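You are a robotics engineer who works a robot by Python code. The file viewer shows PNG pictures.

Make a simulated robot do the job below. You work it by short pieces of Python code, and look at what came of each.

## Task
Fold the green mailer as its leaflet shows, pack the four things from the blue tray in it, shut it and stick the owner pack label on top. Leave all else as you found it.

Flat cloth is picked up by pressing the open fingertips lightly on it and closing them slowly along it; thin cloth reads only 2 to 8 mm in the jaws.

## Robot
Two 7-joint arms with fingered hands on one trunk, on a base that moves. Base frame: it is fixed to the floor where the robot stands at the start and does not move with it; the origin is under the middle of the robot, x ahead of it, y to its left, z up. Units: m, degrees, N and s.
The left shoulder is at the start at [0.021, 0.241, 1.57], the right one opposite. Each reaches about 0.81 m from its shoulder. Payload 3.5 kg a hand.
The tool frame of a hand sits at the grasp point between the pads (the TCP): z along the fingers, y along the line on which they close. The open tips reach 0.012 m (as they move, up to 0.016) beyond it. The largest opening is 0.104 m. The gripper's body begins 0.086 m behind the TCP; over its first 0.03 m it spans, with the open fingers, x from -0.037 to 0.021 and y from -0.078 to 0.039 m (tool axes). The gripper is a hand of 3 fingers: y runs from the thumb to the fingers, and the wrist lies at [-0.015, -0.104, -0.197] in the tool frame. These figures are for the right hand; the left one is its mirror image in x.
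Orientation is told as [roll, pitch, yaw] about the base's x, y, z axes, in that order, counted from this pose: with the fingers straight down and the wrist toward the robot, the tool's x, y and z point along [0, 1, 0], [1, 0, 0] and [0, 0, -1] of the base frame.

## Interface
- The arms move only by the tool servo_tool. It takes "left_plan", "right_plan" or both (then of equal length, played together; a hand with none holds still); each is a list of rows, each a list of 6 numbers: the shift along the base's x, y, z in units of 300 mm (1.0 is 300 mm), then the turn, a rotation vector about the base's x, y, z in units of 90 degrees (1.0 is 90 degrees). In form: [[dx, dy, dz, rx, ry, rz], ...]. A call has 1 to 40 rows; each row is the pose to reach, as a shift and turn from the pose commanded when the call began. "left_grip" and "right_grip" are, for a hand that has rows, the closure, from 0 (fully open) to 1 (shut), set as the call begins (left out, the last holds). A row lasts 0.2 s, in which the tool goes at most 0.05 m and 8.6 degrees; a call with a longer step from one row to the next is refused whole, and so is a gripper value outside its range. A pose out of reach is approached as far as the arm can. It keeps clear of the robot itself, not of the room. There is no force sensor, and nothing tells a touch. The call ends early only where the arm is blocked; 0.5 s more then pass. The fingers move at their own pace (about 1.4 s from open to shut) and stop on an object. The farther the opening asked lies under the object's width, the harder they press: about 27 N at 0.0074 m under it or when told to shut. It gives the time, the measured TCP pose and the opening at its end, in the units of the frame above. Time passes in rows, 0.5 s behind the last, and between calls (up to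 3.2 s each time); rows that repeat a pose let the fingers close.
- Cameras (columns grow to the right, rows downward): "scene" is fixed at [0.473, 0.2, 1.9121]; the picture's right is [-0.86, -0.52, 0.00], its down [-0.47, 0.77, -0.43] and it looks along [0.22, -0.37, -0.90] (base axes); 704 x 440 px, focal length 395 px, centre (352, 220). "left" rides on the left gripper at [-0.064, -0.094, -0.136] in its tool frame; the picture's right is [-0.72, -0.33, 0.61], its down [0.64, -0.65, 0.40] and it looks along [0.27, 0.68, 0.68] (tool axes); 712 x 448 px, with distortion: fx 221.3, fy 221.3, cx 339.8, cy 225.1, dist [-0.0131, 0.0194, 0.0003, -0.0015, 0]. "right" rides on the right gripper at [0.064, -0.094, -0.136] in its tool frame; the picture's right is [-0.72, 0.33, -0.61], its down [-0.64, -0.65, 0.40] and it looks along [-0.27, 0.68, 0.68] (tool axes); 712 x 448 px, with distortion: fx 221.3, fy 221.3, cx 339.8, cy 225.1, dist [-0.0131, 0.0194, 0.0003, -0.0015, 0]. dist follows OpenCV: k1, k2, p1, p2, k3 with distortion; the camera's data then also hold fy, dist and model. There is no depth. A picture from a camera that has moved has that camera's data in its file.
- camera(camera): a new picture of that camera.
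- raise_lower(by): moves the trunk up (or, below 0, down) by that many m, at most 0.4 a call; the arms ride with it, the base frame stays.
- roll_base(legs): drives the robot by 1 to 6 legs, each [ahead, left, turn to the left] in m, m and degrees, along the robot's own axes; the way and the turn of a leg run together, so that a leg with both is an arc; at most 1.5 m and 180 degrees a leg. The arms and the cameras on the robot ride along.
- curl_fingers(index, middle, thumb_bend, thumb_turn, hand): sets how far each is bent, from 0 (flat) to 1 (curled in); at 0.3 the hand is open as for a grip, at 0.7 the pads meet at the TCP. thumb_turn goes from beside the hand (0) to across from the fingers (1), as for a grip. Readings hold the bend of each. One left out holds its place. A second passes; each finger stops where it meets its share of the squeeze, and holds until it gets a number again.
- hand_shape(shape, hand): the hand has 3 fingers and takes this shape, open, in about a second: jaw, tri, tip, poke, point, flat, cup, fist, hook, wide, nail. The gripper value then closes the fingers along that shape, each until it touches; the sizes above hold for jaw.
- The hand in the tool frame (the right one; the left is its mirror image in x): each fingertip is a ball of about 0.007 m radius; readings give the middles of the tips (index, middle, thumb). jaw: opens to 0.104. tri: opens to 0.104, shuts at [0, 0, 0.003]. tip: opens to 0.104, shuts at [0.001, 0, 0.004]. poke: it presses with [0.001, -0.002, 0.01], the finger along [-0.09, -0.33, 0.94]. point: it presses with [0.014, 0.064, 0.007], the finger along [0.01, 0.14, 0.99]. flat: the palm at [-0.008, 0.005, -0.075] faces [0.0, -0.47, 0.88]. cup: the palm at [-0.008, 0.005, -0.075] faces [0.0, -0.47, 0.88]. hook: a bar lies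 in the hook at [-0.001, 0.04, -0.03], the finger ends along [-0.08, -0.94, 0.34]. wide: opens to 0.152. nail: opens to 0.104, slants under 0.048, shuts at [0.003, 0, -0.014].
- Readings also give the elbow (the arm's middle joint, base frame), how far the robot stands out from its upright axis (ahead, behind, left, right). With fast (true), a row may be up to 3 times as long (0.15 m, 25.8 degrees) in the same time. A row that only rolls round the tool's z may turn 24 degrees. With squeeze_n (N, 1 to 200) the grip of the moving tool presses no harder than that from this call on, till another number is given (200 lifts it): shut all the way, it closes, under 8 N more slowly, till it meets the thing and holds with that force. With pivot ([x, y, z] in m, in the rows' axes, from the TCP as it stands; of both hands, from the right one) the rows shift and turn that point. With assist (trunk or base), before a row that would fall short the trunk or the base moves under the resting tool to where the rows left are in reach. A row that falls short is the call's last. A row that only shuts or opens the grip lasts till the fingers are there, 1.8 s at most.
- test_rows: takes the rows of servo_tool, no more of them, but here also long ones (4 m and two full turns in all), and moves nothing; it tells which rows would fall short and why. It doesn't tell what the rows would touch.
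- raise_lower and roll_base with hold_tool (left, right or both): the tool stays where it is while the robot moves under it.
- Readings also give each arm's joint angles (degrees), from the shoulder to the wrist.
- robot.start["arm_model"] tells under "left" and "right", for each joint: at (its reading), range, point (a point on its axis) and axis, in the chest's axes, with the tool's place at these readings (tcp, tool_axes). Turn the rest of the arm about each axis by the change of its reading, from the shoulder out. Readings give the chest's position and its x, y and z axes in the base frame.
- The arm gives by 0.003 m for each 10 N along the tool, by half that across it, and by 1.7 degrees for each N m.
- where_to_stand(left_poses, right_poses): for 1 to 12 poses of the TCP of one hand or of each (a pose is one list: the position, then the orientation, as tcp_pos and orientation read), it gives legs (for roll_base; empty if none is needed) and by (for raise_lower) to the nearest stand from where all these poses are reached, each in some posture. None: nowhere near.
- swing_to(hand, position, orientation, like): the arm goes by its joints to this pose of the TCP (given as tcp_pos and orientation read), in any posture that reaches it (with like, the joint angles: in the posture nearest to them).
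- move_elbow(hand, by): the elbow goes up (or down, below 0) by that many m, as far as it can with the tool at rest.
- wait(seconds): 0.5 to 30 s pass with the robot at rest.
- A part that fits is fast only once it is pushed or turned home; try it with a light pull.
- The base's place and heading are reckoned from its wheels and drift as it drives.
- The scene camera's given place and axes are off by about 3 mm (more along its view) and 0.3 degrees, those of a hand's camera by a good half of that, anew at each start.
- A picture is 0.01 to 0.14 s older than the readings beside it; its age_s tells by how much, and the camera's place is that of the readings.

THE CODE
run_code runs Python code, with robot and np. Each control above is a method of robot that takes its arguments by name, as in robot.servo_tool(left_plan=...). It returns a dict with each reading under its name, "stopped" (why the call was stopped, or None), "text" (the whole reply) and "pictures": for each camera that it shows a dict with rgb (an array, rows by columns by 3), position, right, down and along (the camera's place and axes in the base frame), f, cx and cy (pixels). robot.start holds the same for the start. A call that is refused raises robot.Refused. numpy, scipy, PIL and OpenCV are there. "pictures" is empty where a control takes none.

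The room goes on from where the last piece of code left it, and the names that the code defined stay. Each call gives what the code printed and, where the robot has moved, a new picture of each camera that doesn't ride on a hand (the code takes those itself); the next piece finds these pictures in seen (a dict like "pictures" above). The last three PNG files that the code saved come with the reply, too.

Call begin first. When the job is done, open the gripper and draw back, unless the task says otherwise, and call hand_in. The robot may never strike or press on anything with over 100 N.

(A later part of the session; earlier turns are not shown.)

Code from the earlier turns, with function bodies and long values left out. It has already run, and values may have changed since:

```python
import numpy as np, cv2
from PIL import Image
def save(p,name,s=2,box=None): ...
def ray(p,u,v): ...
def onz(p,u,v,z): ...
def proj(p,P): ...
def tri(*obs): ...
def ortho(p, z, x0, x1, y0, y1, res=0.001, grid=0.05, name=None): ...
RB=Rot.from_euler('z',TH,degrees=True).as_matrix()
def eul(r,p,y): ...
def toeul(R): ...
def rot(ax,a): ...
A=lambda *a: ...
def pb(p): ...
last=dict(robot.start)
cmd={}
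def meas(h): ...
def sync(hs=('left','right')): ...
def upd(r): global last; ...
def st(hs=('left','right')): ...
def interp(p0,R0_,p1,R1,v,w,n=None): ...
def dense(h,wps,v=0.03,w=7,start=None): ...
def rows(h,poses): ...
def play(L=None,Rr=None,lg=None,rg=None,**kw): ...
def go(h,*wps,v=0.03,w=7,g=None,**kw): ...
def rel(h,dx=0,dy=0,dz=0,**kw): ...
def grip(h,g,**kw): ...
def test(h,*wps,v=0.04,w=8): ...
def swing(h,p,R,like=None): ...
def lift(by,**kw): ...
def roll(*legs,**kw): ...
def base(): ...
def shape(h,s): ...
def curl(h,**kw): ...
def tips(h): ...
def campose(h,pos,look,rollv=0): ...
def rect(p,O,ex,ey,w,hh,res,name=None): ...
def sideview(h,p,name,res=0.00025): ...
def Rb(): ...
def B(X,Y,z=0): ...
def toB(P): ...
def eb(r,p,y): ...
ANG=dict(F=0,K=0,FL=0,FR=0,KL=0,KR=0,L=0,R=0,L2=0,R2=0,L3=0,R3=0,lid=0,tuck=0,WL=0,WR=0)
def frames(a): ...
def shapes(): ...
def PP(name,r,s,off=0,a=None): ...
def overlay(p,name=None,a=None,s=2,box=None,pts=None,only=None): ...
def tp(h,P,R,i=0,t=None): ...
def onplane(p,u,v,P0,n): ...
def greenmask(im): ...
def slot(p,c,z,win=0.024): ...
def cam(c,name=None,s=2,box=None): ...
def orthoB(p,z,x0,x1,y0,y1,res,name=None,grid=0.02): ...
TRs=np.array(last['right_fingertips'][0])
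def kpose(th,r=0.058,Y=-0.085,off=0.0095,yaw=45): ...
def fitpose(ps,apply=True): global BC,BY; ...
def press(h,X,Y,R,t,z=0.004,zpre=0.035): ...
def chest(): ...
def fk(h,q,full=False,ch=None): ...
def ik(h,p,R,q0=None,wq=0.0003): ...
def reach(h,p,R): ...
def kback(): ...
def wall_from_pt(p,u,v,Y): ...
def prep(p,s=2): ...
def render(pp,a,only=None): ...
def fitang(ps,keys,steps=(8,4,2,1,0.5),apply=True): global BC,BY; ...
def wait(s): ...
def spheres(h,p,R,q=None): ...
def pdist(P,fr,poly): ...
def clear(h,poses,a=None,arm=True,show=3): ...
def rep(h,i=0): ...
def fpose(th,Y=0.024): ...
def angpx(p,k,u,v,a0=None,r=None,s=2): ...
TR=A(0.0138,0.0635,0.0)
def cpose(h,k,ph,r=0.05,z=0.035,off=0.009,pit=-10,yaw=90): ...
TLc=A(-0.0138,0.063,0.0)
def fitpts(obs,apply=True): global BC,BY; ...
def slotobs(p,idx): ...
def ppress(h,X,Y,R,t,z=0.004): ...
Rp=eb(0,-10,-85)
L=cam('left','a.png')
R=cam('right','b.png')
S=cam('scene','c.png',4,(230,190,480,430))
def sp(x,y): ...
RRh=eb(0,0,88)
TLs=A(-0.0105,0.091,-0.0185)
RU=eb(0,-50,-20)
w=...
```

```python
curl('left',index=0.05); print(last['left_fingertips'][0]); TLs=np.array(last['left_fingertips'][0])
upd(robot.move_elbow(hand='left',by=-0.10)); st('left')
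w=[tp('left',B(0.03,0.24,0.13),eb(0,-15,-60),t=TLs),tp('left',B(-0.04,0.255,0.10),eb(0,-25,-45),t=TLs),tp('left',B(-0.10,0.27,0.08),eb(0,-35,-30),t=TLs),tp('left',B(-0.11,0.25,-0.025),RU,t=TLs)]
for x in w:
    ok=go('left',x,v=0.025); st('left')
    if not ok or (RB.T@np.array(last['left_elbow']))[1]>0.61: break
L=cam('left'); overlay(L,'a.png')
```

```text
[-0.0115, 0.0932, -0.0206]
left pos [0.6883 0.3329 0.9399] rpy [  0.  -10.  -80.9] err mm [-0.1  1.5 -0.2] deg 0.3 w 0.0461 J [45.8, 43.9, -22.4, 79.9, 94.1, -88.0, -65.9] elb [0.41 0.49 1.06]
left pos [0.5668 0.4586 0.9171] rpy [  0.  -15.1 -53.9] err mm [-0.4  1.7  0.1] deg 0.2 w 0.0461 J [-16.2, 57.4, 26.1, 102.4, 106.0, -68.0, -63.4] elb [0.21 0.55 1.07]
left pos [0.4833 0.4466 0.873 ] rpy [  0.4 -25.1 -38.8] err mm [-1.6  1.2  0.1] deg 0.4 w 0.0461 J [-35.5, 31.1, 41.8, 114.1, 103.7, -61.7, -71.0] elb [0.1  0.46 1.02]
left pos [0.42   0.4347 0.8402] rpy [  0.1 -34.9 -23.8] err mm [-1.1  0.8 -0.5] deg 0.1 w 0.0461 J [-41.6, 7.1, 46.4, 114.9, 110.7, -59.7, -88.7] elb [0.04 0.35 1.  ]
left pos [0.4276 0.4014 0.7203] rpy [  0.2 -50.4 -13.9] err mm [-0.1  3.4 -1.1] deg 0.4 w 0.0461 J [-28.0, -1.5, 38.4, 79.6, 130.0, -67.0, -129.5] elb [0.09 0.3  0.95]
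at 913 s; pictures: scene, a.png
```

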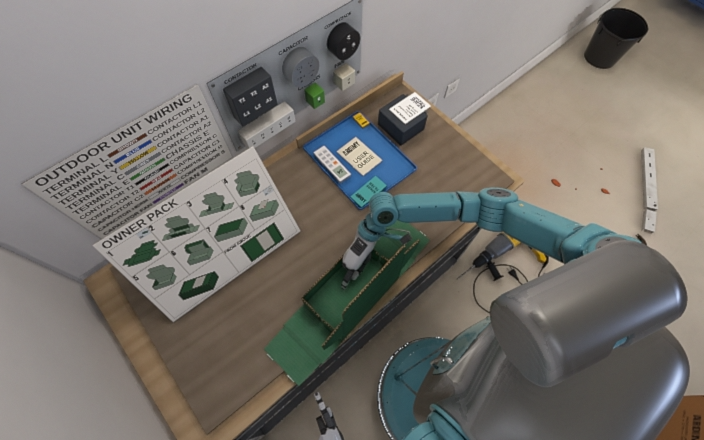

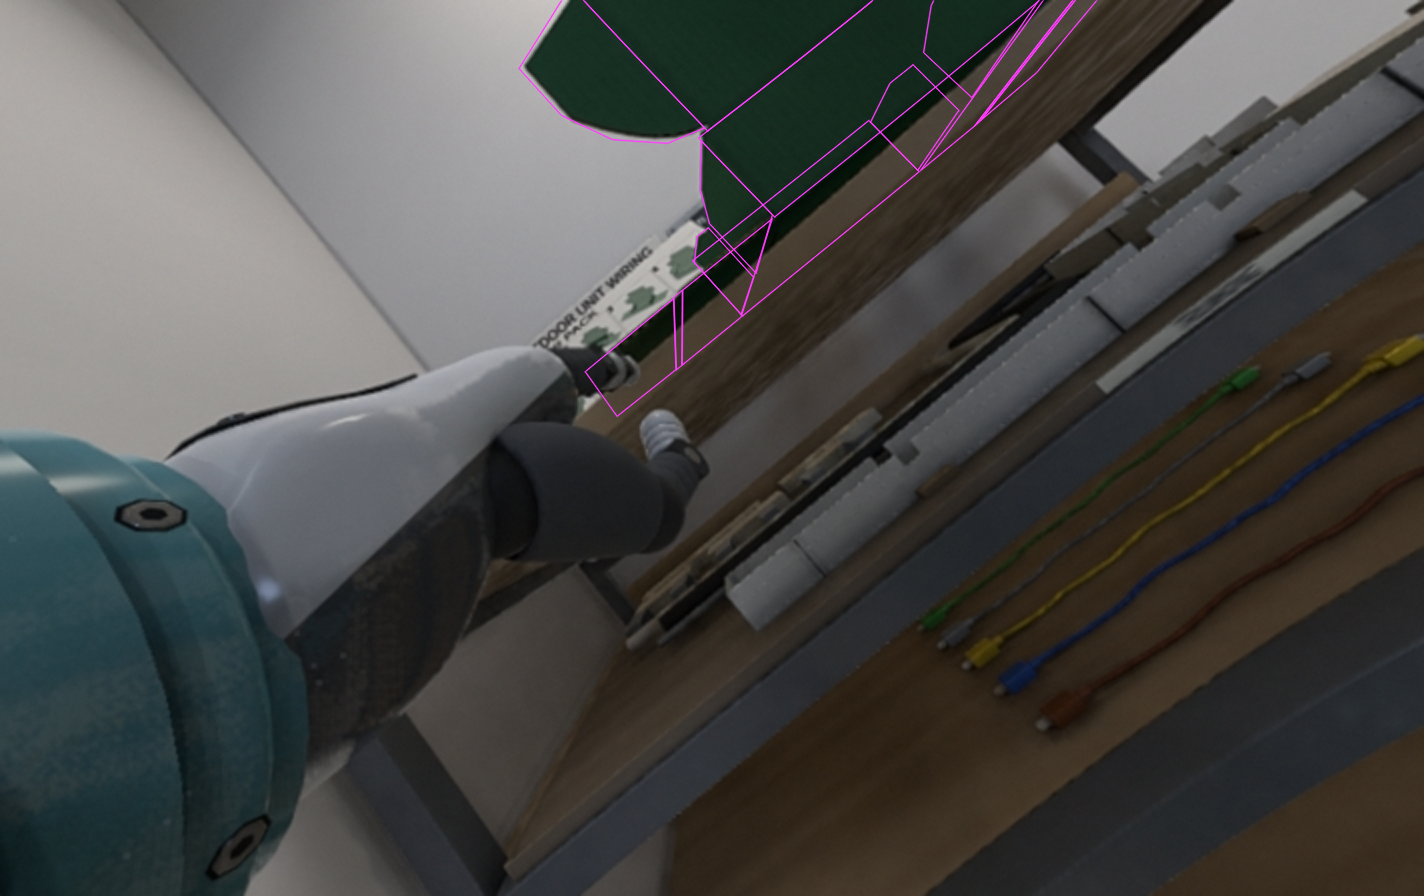

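```python
def spose(h,th,r=0.060,X=-0.05,off=0.0095,yaw=20,pit=None):
    k='L' if h=='left' else 'R'; sg=-1 if h=='left' else 1
    pit=np.interp(th,[20,90],[-50,-40]) if pit is None else pit
    return tp(h,PP(k,r,X,-off,{k:th}),eb(0,pit,sg*yaw),t=TLs if h=='left' else TRs)
print(B(-0.069,0.24))
w=[tp('left',B(*c),RU,t=TLs) for c in [(-0.085,0.24,-0.025),(-0.070,0.24,-0.016),(-0.069,0.24,-0.004),(-0.066,0.24,0.004),(-0.058,0.235,0.013),(-0.05,0.225,0.018)]]
go('left',*w,v=0.005); rep('left'); L=cam('left'); overlay(L,'a.png',a={'L':13})
go('left',*[spose('left',t) for t in range(25,46,5)],v=0.005); rep('left'); rep('right'); st('left')
ANG['L']=44; L=cam('left'); overlay(L,'b.png'); R=cam('right'); overlay(R,'c.png')
```

```text
[0.50968046 0.37097896 0.831     ]
left err [-0.7 -0.5 -0.8] tip [-0.0506  0.2244  0.0139] [-0.0113, 0.0908, -0.0181] [0.05, 1.0, 0.99, 0.87]
left err [1.2 2.4 2.9] tip [-0.0501  0.1751  0.0553] [-0.0085, 0.1023, -0.0315] [0.0, 1.0, 0.99, 0.87]
right err [ 1.6 -0.8  4.4] tip [0.0229 0.0037 0.0087] [0.0143, 0.0631, 0.0001] [0.29, 1.0, 0.98, 0.87]
left pos [0.4924 0.3252 0.7894] rpy [ -1.7 -47.5 -11.7] err mm [0.9 2.5 2.9] deg 1.8 w 0.0564 J [-36.8, -1.1, 20.0, 108.6, 126.6, -36.8, -120.1] elb [0.06 0.29 0.98]
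at 922 s; pictures: scene, a.png, b.png, c.png
```

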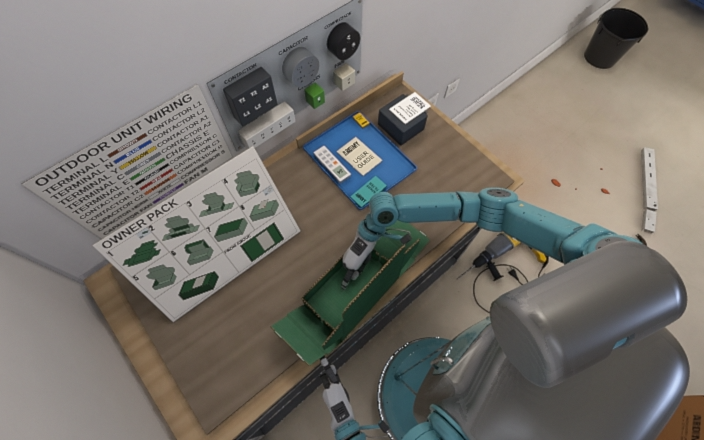

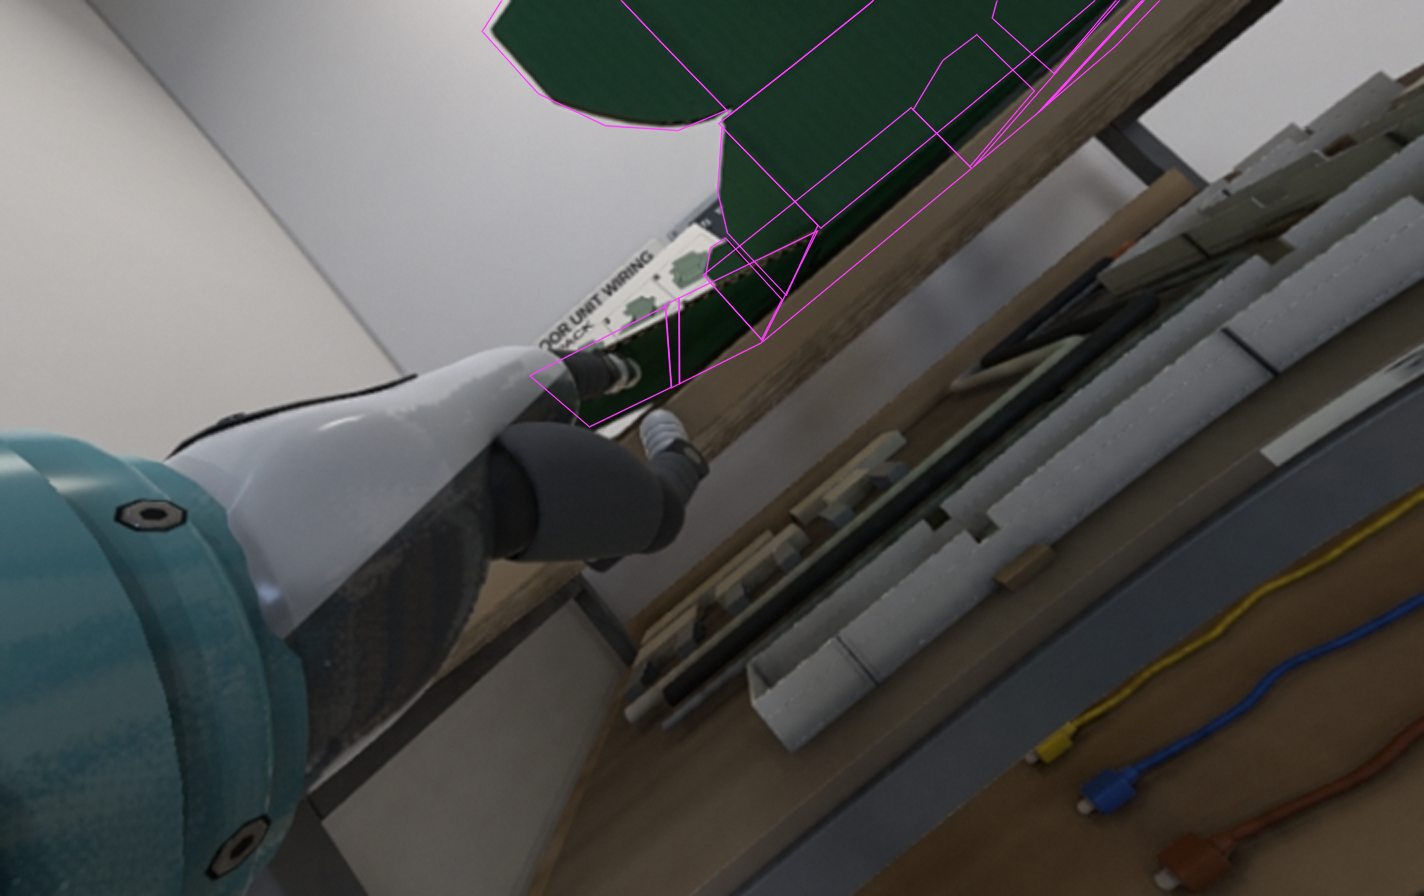

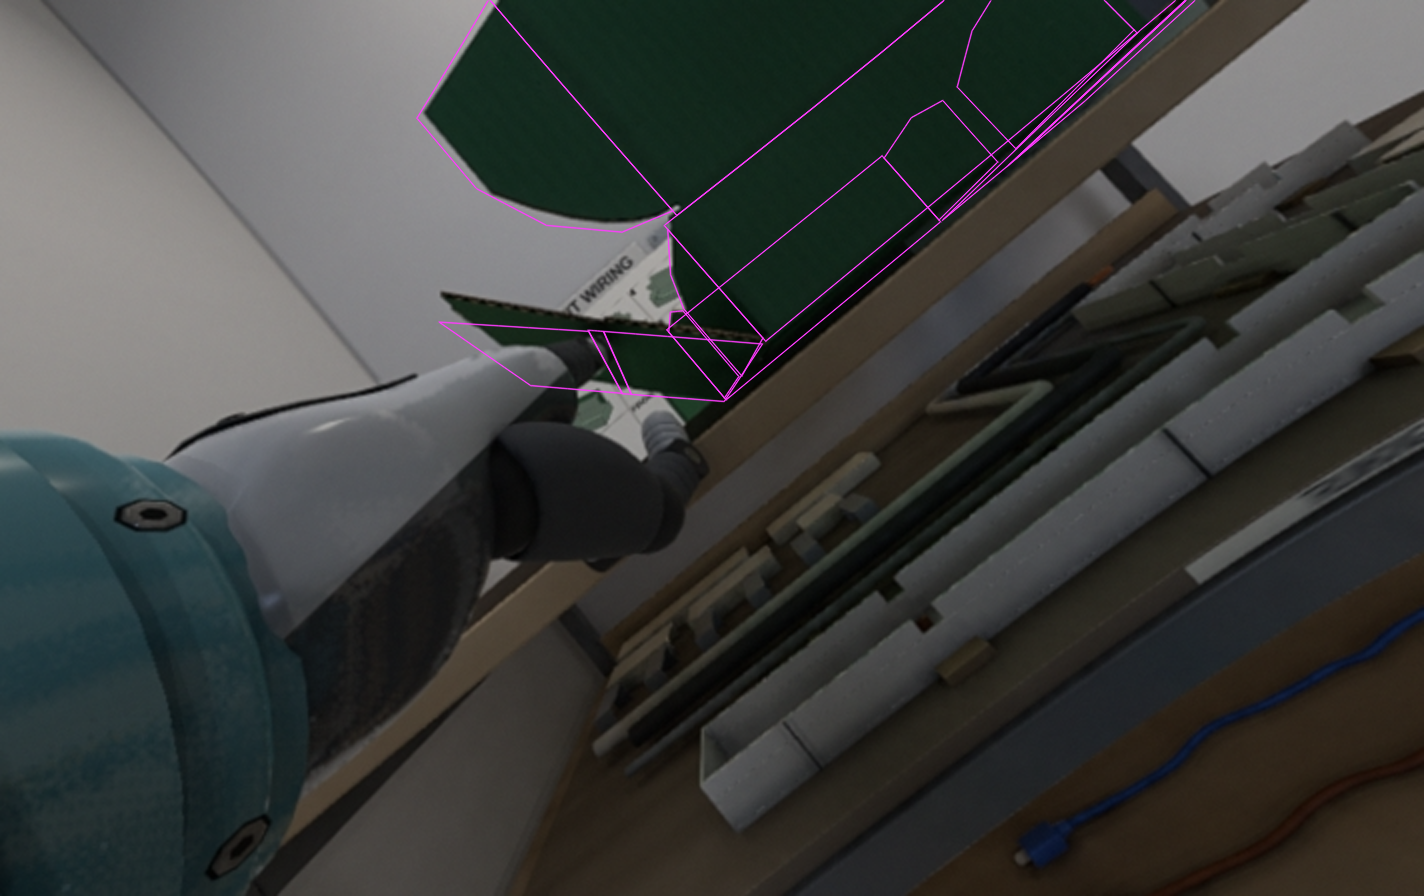

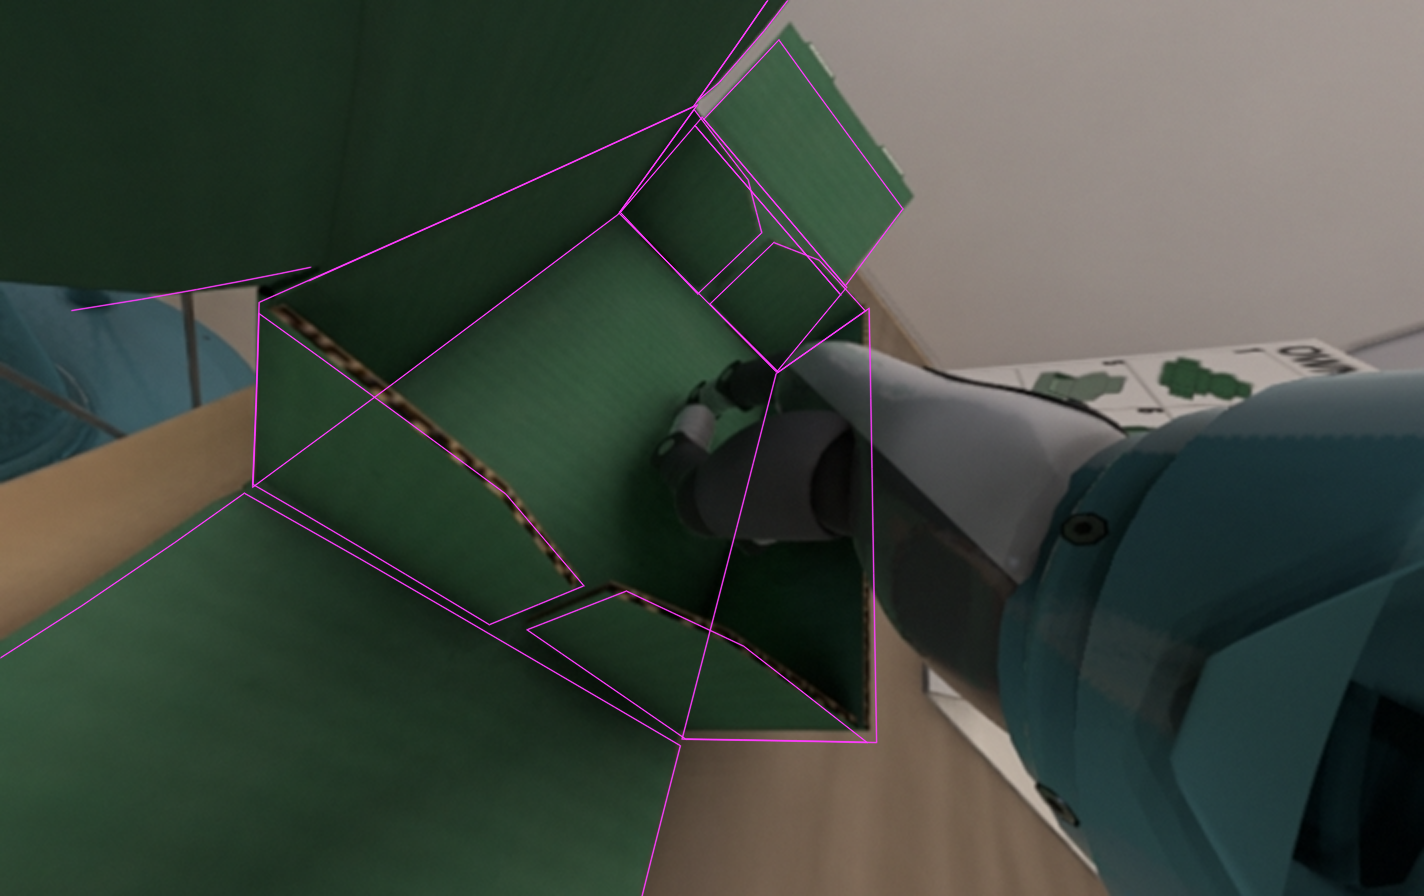

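```python
TLs=np.array(last['left_fingertips'][0]); print(TLs)
ims=[]
for t in (55,66,76):
    go('left',spose('left',t-5),spose('left',t),v=0.004); rep('left'); ANG['L']=t
    L=cam('left'); R=cam('right'); ims.append(np.vstack([overlay(L,None,s=3,box=(200,10,400,210),only=[]),overlay(R,None,s=3,box=(280,0,480,180),only=[])]))
Image.fromarray(np.hstack(ims)).save('a.png'); overlay(L,'b.png'); st()
```

```text
[-0.0085  0.1023 -0.0315]
left err [0.1 4.1 4.5] tip [-0.0517  0.173   0.0556] [-0.0039, 0.104, -0.036] [0.0, 1.0, 0.99, 0.87]
left err [1.7 2.5 5.4] tip [-0.0513  0.1601  0.0644] [-0.0061, 0.1039, -0.0372] [0.0, 1.0, 0.99, 0.87]
left err [2.  0.1 5.4] tip [-0.051   0.1456  0.0707] [-0.008, 0.1053, -0.037] [0.0, 1.0, 0.99, 0.87]
left pos [0.49   0.2962 0.802 ] rpy [ -1.9 -43.7 -11.9] err mm [2.  0.3 5.4] deg 2.3 w 0.0598 J [-41.3, 2.1, 12.5, 117.2, 122.1, -25.1, -115.4] elb [0.04 0.31 1.  ]
right pos [0.6462 0.0845 0.8386] rpy [ 0.1 -1.3 94.3] err mm [ 1.8 -0.6  4.6] deg 1.3 w 0.0 J [57.9, 12.5, -64.6, 75.7, 76.7, -65.1, -46.9] elb [ 0.49 -0.23  1.04]
at 926 s; pictures: scene, a.png, b.png
```

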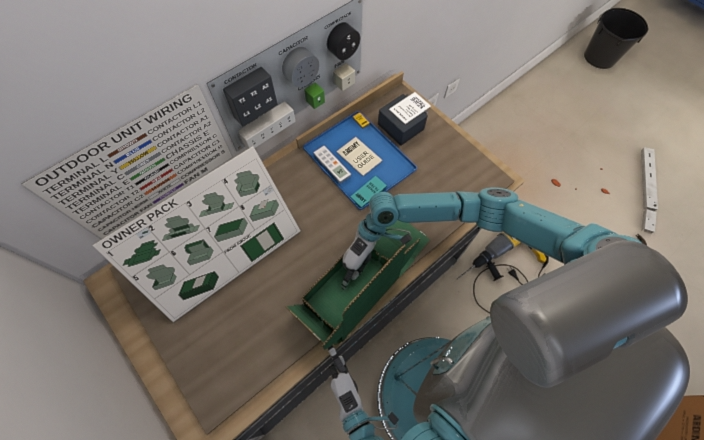

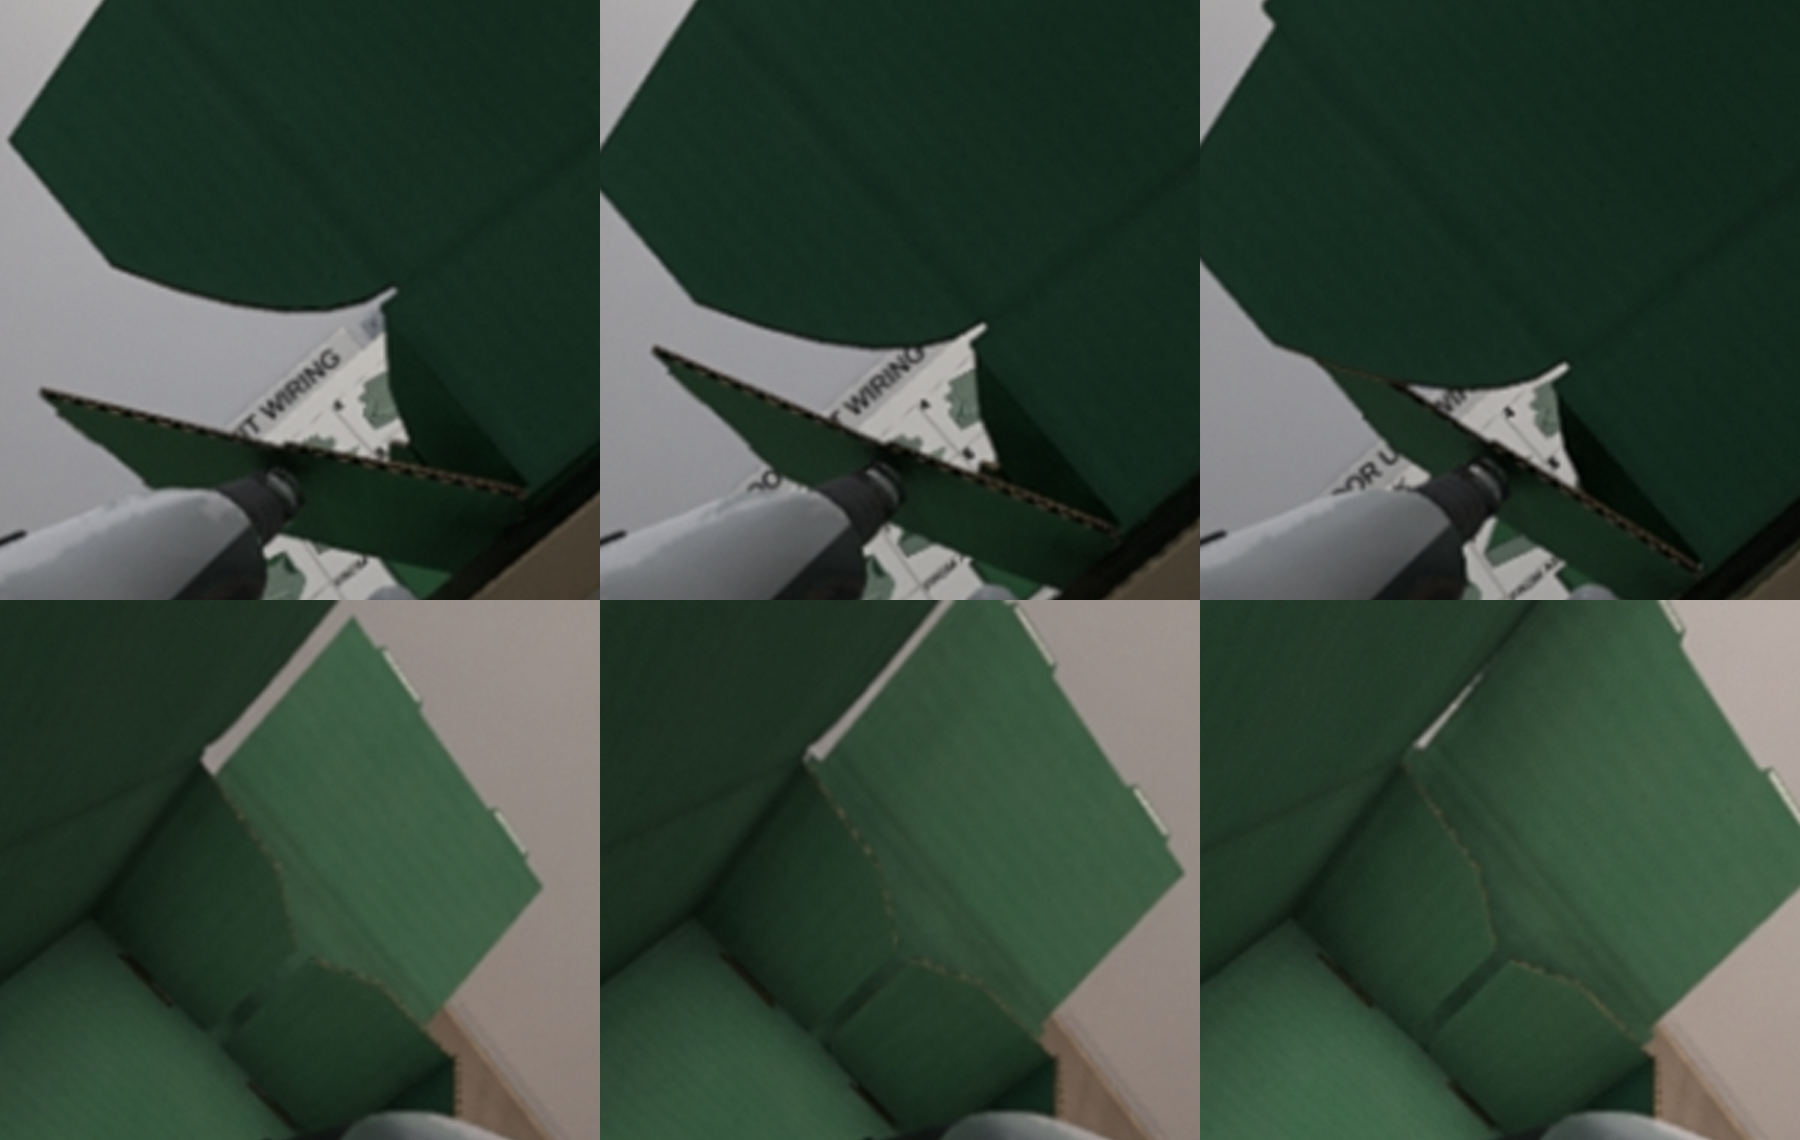

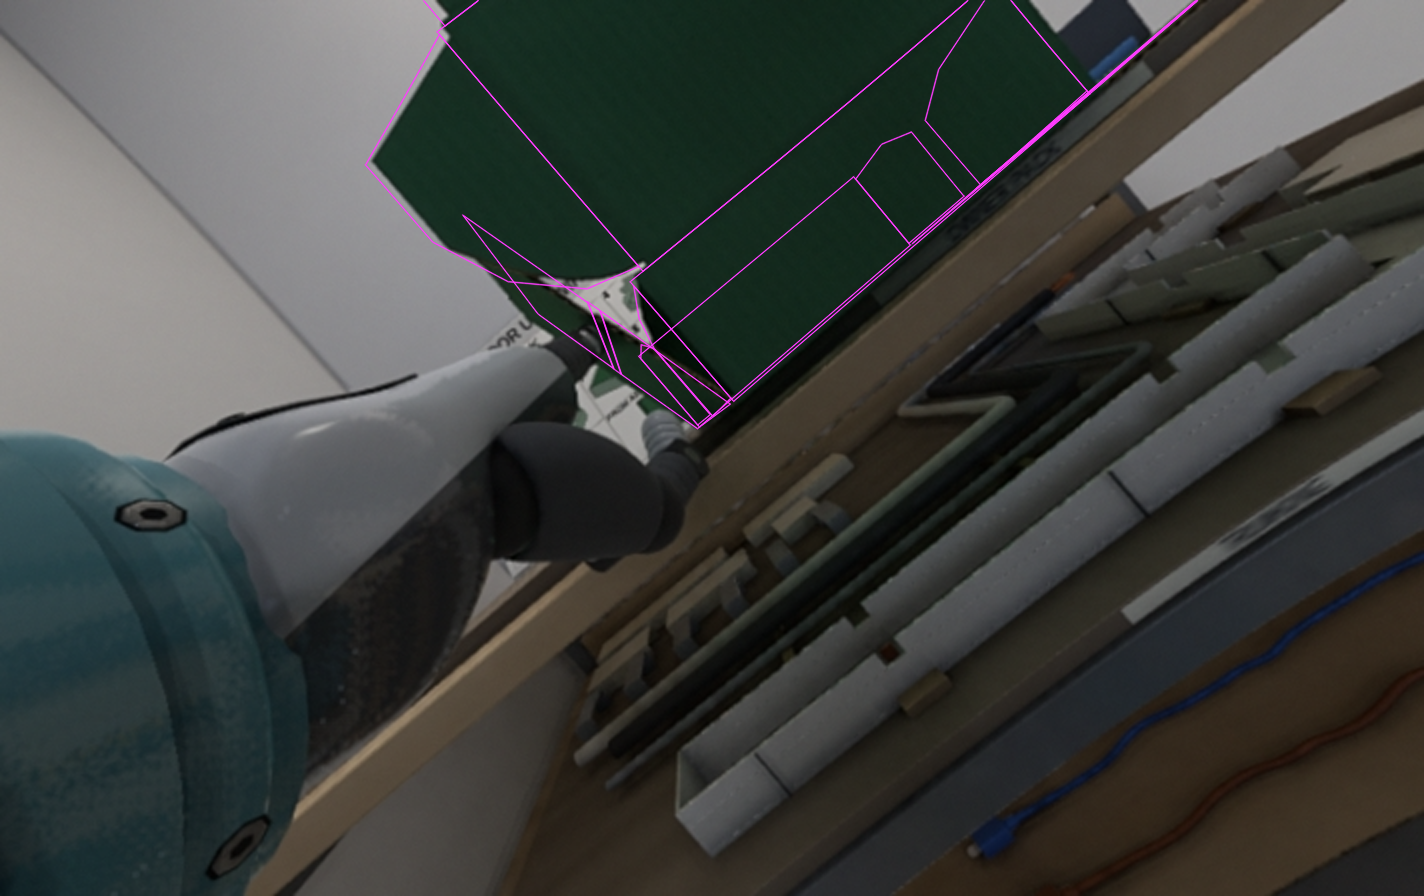

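```python
r=upd(robot.move_elbow(hand='left',by=0.04)); print([l for l in r['text'].split('\n') if 'elbow' in l or 'short' in l]); st('left'); rep('left')
go('left',cmd['left'][0]); st('left'); rep('left')
```

```text
['left_elbow: [0.138, 0.3132, 1.0021]', 'right_elbow: [0.3909, -0.3693, 1.0363]']
left pos [0.4903 0.2957 0.8021] rpy [ -1.9 -43.7 -12. ] err mm [ 2.2 -0.1  5.5] deg 2.2 w 0.0599 J [-42.4, 8.2, 8.2, 117.1, 135.7, -20.0, -126.3] elb [0.04 0.34 1.  ]
left err [ 2.2 -0.4  5.5] tip [-0.0515  0.1446  0.0712] [-0.0087, 0.1052, -0.0376] [0.0, 1.0, 0.99, 0.87]
left pos [0.4899 0.2951 0.8045] rpy [ -1.9 -43.6 -11.9] err mm [ 1.9 -0.8  7.9] deg 2.2 w 0.0599 J [-42.4, 8.3, 8.2, 117.1, 135.8, -19.9, -126.3] elb [0.04 0.34 1.  ]
left err [ 1.8 -1.   7.9] tip [-0.0517  0.144   0.0735] [-0.0087, 0.1052, -0.0376] [0.0, 1.0, 0.99, 0.87]
at 928 s; pictures: scene
```

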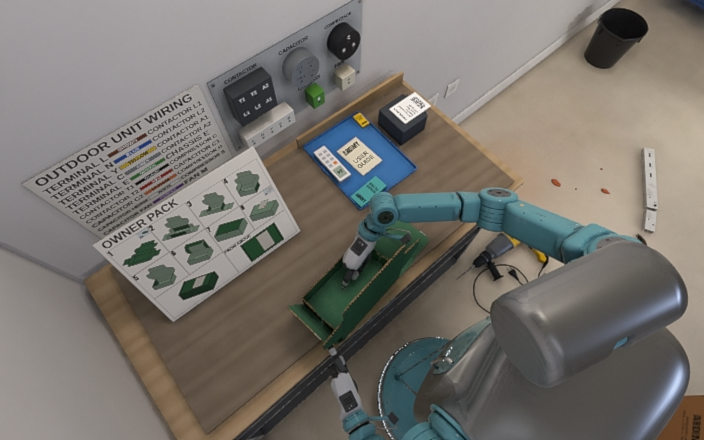

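```python
go('left',cmd['left'][0]+Rb()@A(0,0.02,-0.02),cmd['left'][0]+Rb()@A(0,0.045,-0.04),v=0.006); st('left'); rep('left')
curl('left',index=0.1); rep('left'); print(last['chest position'])
L=cam('left','a.png')
```

```text
left pos [0.4823 0.3438 0.7586] rpy [ -2.2 -43.7 -11.4] err mm [-0.8  3.2  2. ] deg 2.5 w 0.0572 J [-38.1, 8.7, 14.5, 103.5, 140.9, -31.1, -129.6] elb [0.05 0.34 0.98]
left err [-0.5  3.3  2. ] tip [-0.0524  0.1965  0.0227] [-0.0056, 0.1022, -0.0337] [0.0, 1.0, 0.99, 0.87]
left err [-1.2  0.3  0. ] tip [-0.0534  0.1822 -0.0005] [-0.0132, 0.0899, -0.0181] [0.05, 1.0, 0.99, 0.87]
[0.2275, -0.0201, 1.2184]
at 931 s; pictures: scene, a.png
```

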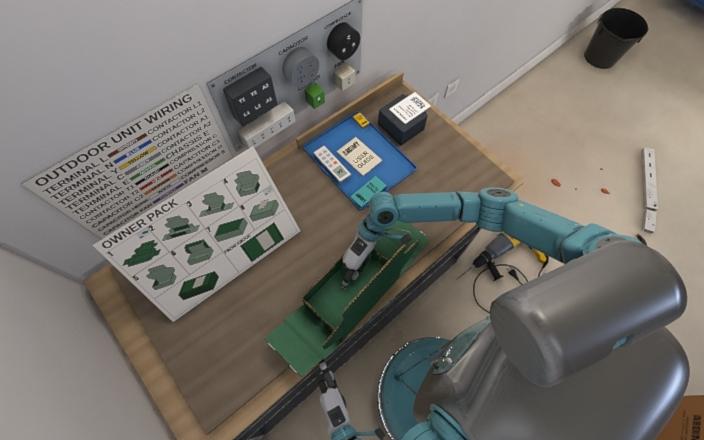

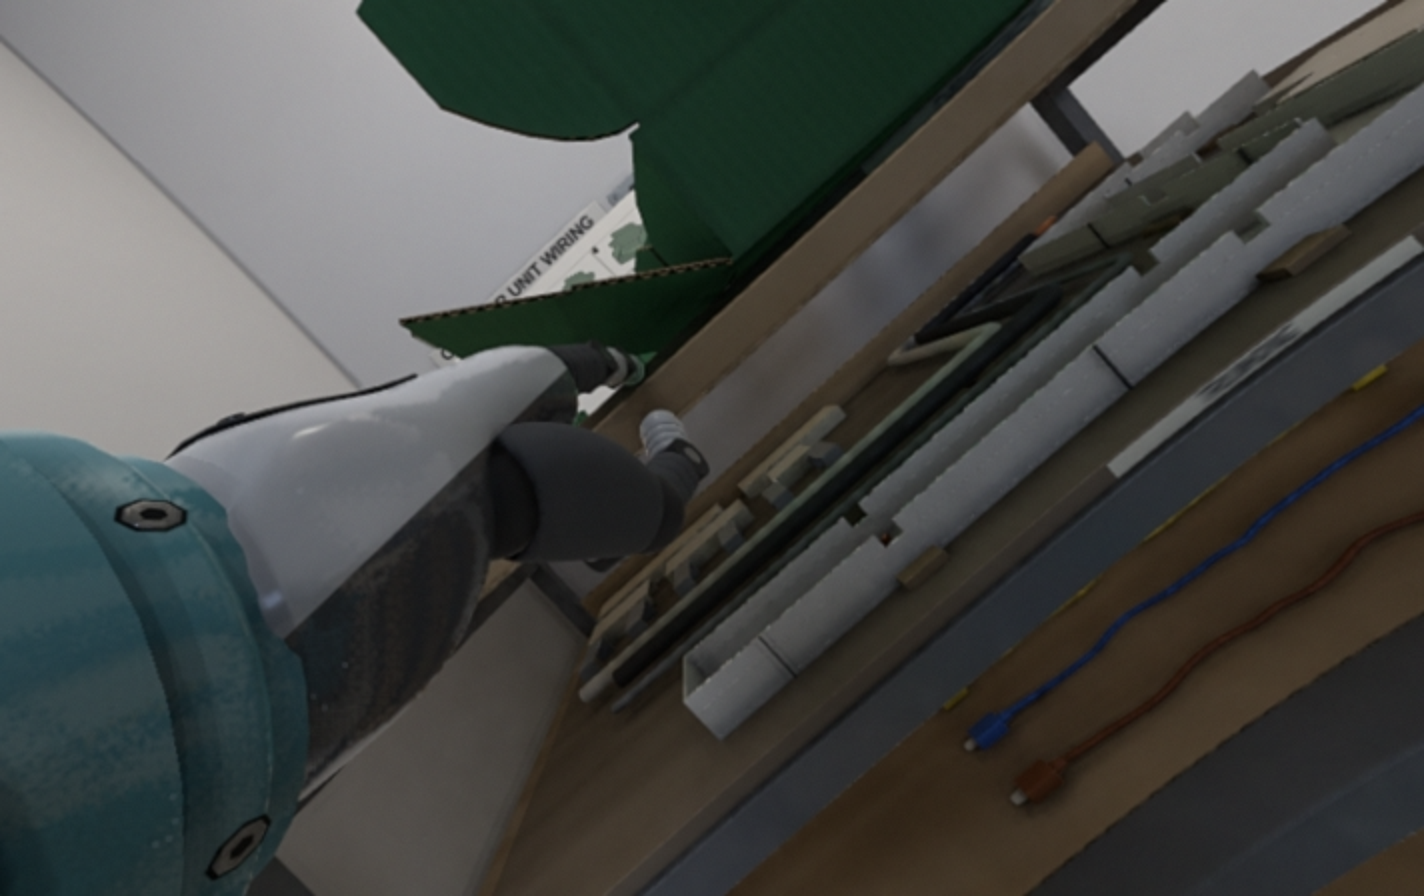

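```python
st('left')
p0=cmd['left'][0].copy()
for d in [(0,0,0.01),(-0.04,0,0.012),(-0.04,-0.02,0.03),(-0.04,-0.04,0.045),(-0.04,0,0.012)]:
    go('left',p0+Rb()@A(*d),v=0.006); st('left')
```

```text
left pos [0.4819 0.3407 0.7566] rpy [ -0.2 -42.3 -13.6] err mm [-1.2  0.1  0. ] deg 0.3 w 0.0453 J [-38.3, 9.7, 13.5, 104.3, 139.4, -29.2, -129.4] elb [0.06 0.35 0.98]
left pos [0.4836 0.3417 0.7667] rpy [  0.  -42.  -13.6] err mm [0.5 1.1 0.1] deg 0.1 w 0.0453 J [-39.6, 10.4, 13.5, 107.0, 138.9, -27.6, -127.9] elb [0.05 0.35 0.99]
left pos [0.4436 0.336  0.769 ] rpy [ -0.  -42.3 -13.7] err mm [ 0.3 -0.2  0.4] deg 0.3 w 0.0453 J [-45.5, 6.9, 15.6, 108.5, 140.9, -32.6, -131.9] elb [0.02 0.34 1.01]
left pos [0.4454 0.3165 0.7864] rpy [ -0.  -42.3 -13.7] err mm [-0.2  0.2 -0.2] deg 0.3 w 0.0453 J [-47.6, 5.8, 13.4, 114.1, 138.5, -28.7, -130.7] elb [0.02 0.33 1.02]
left pos [0.4486 0.2967 0.8016] rpy [  0.  -42.2 -13.6] err mm [0.8 0.3 0. ] deg 0.2 w 0.0453 J [-49.5, 4.9, 10.9, 119.1, 136.1, -25.1, -129.7] elb [0.01 0.32 1.02]
left pos [0.4408 0.3367 0.7679] rpy [ -0.  -42.2 -13.7] err mm [-2.6  0.5 -0.7] deg 0.2 w 0.0453 J [-45.5, 6.7, 15.8, 108.4, 140.7, -32.9, -131.7] elb [0.02 0.34 1.01]
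at 939 s; pictures: scene
```

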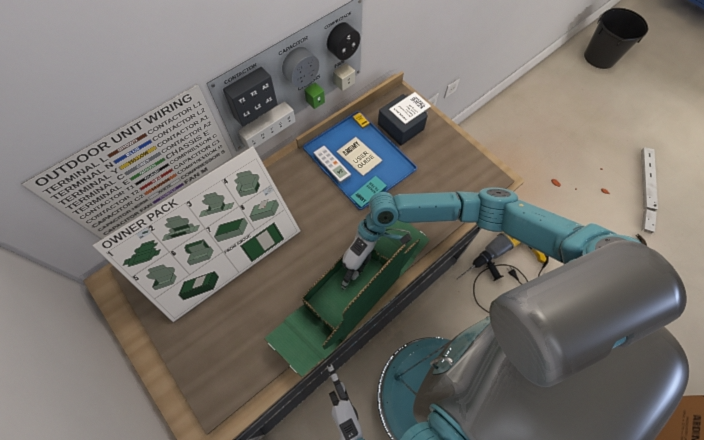

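```python
TLs=np.array(last['left_fingertips'][0]); print(TLs)
L=cam('left'); R=cam('right'); ANG['L']=30; overlay(L,'a.png')
go('left',spose('left',26,r=0.060,X=-0.09,off=0.014),spose('left',26,r=0.060,X=-0.05,off=0.014),v=0.008); rep('left')
go('left',*[spose('left',t,r=0.058) for t in range(30,81,5)],v=0.005); rep('left')
go('left',*[spose('left',t,r=0.058) for t in (84,88,91)],v=0.004); rep('left'); rep('right')
ANG['L']=89; L=cam('left'); R=cam('right'); overlay(L,'b.png'); overlay(R,'c.png')
```

```text
[-0.0132  0.0899 -0.0181]
left err [-0.3 -0.6  0.3] tip [-0.0503  0.1767  0.0155] [-0.0132, 0.0899, -0.0181] [0.05, 1.0, 0.99, 0.87]
left err [-0.4  1.   0.2] tip [-0.0522  0.1371  0.0433] [-0.0151, 0.0795, -0.0083] [0.16, 1.0, 0.99, 0.87]
left err [ 0.2 -0.  -0.1] tip [-0.0517  0.125   0.0454] [-0.0151, 0.0795, -0.0083] [0.16, 1.0, 0.99, 0.87]
right err [ 1.7 -0.6  4.3] tip [0.023  0.0039 0.0084] [0.0143, 0.063, 0.0005] [0.29, 1.0, 0.98, 0.87]
at 947 s; pictures: scene, a.png, b.png, c.png
```

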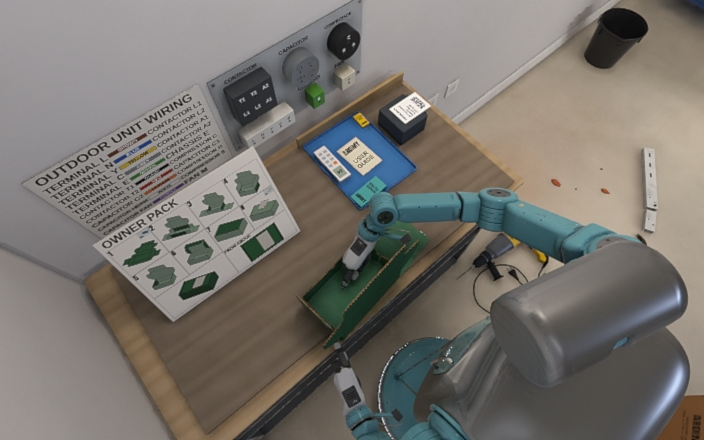

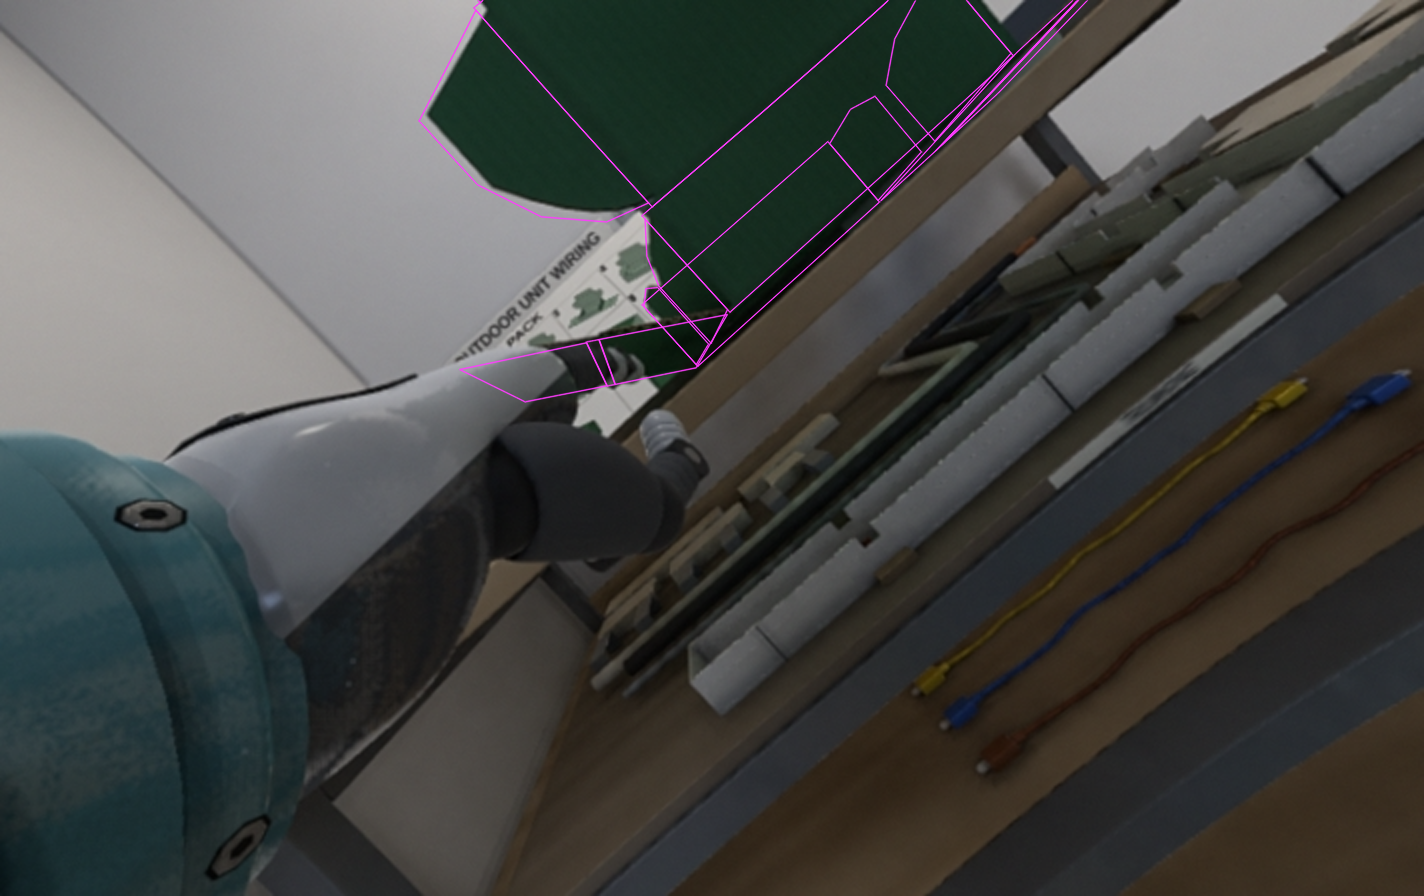

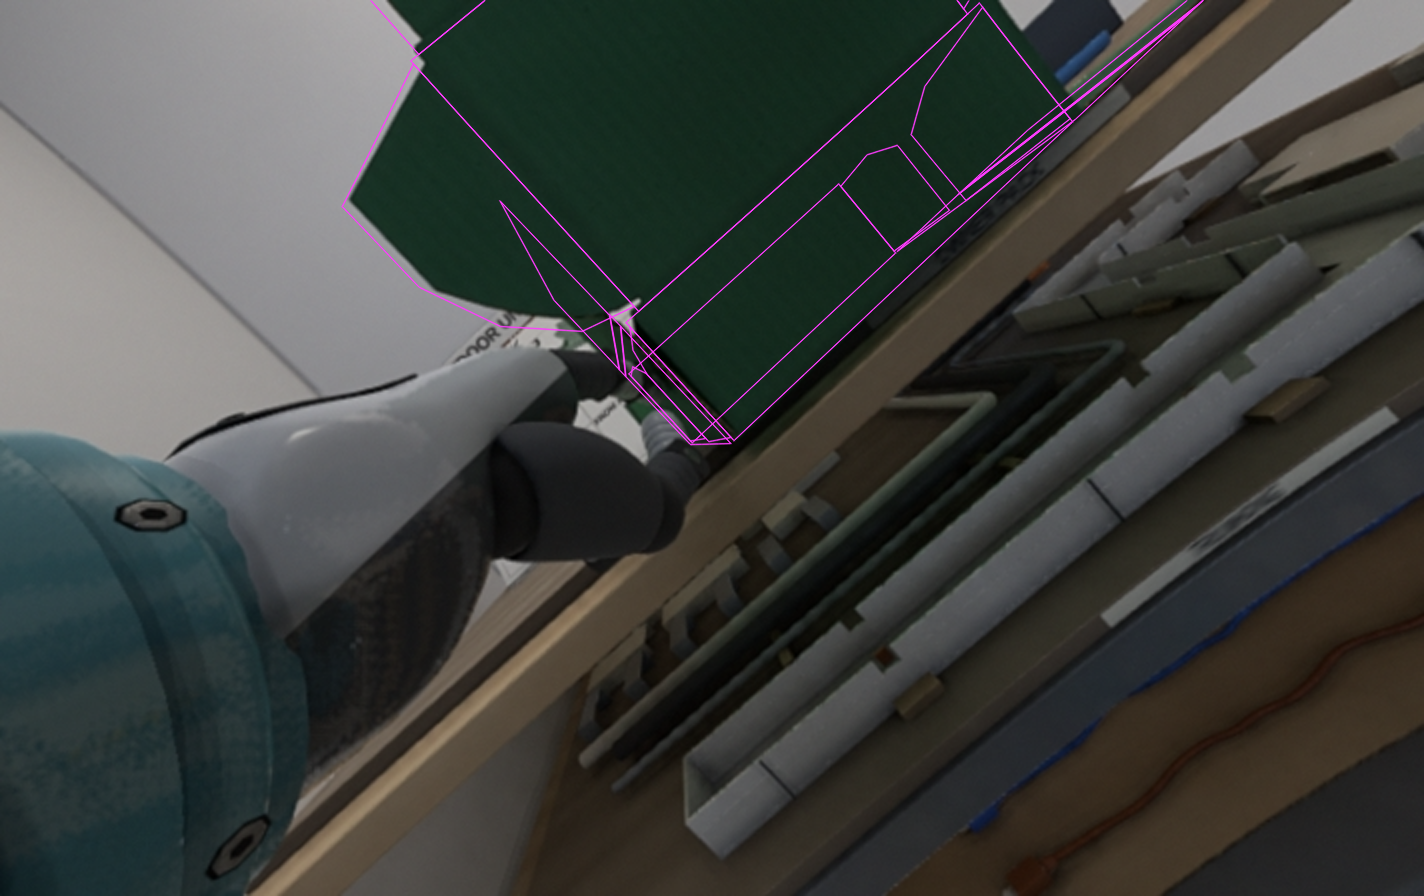

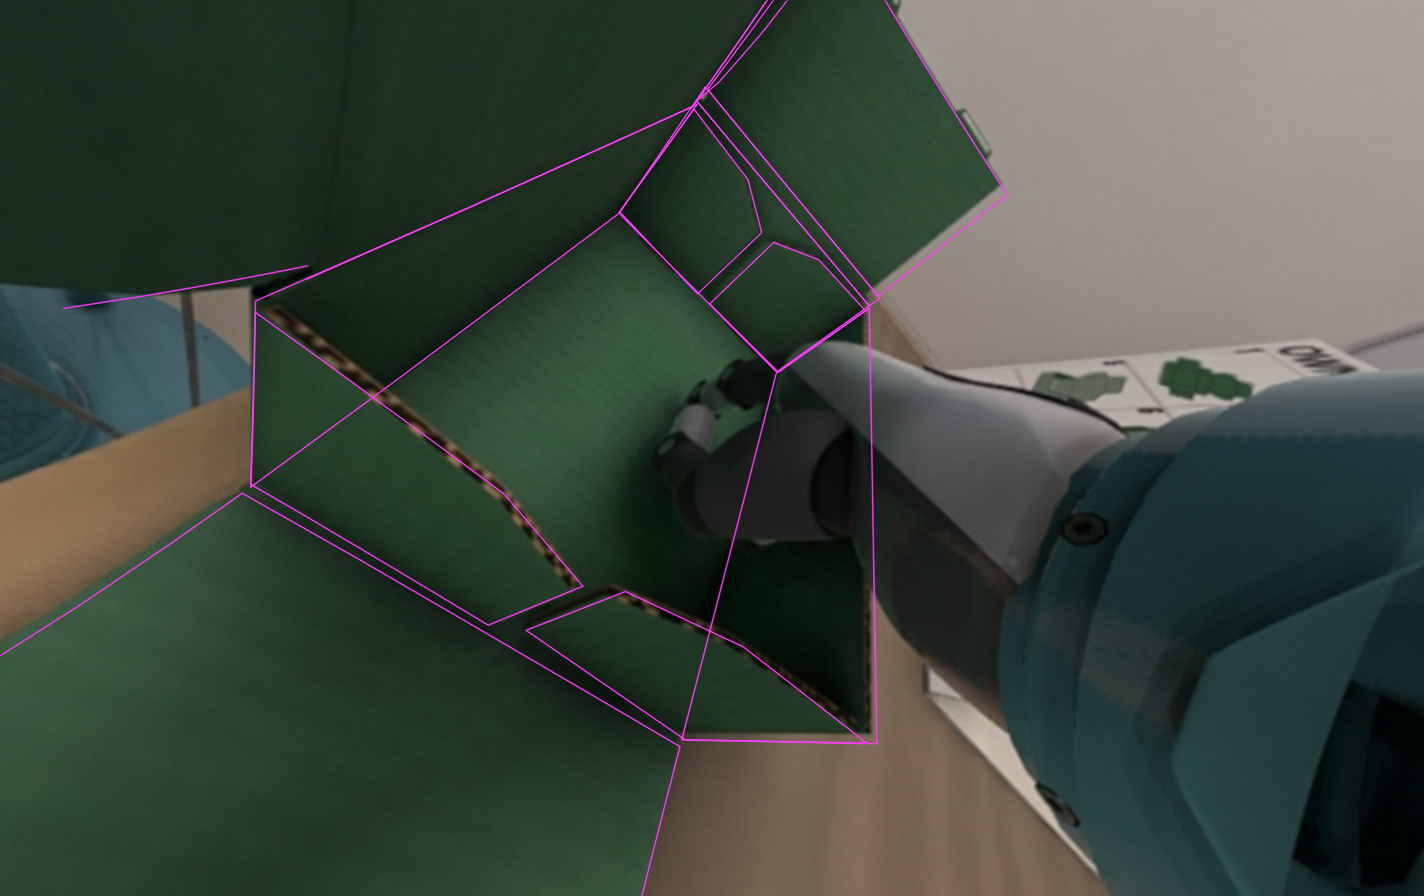

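```python
wait(70)
go('left',*[spose('left',t,r=0.058,off=0.012) for t in range(86,54,-5)],v=0.006)
go('left',tp('left',B(-0.10,0.19,0.05),eb(0,-42,-20),t=TLs),v=0.01); ANG['L']=72
L=cam('left'); overlay(L,'a.png')
w=[tp('left',B(-0.11,0.25,0.09),eb(0,-35,-35),t=TLs),tp('left',B(-0.05,0.25,0.14),eb(0,-25,-60),t=TLs),tp('left',B(0.0,0.23,0.16),eb(0,-15,-85),t=TLs)]
for x in w:
    ok=go('left',x,v=0.025); st('left')
    if not ok or (RB.T@np.array(last['left_elbow']))[1]>0.61: break
shape('left','jaw'); print(last['left_fingertips'])
L=cam('left'); overlay(L,'b.png')
```

```text
left pos [0.419  0.42   0.8543] rpy [  0.1 -34.8 -28.7] err mm [ 0.3  1.6 -0.3] deg 0.2 w 0.0369 J [-57.1, 25.1, 35.4, 117.2, 132.9, -42.7, -102.7] elb [0.02 0.43 1.08]
left pos [0.4957 0.4515 0.9156] rpy [  0.  -24.9 -54. ] err mm [ 1.3  1.2 -1. ] deg 0.3 w 0.0369 J [-46.6, 54.9, 41.6, 108.2, 127.9, -59.2, -83.5] elb [0.13 0.55 1.11]
left pos [0.575  0.4523 0.9501] rpy [ -0.1 -14.9 -78.7] err mm [-1.3  0.6 -0.1] deg 0.1 w 0.0369 J [-38.0, 101.4, 15.8, 88.3, 159.6, -62.8, -106.7] elb [0.32 0.58 1.24]
[[-0.005, 0.0589, 0.0018], [0.0114, 0.0549, 0.0045], [-0.0005, -0.0564, 0.0035]]
at 1027 s; pictures: scene, a.png, b.png
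```

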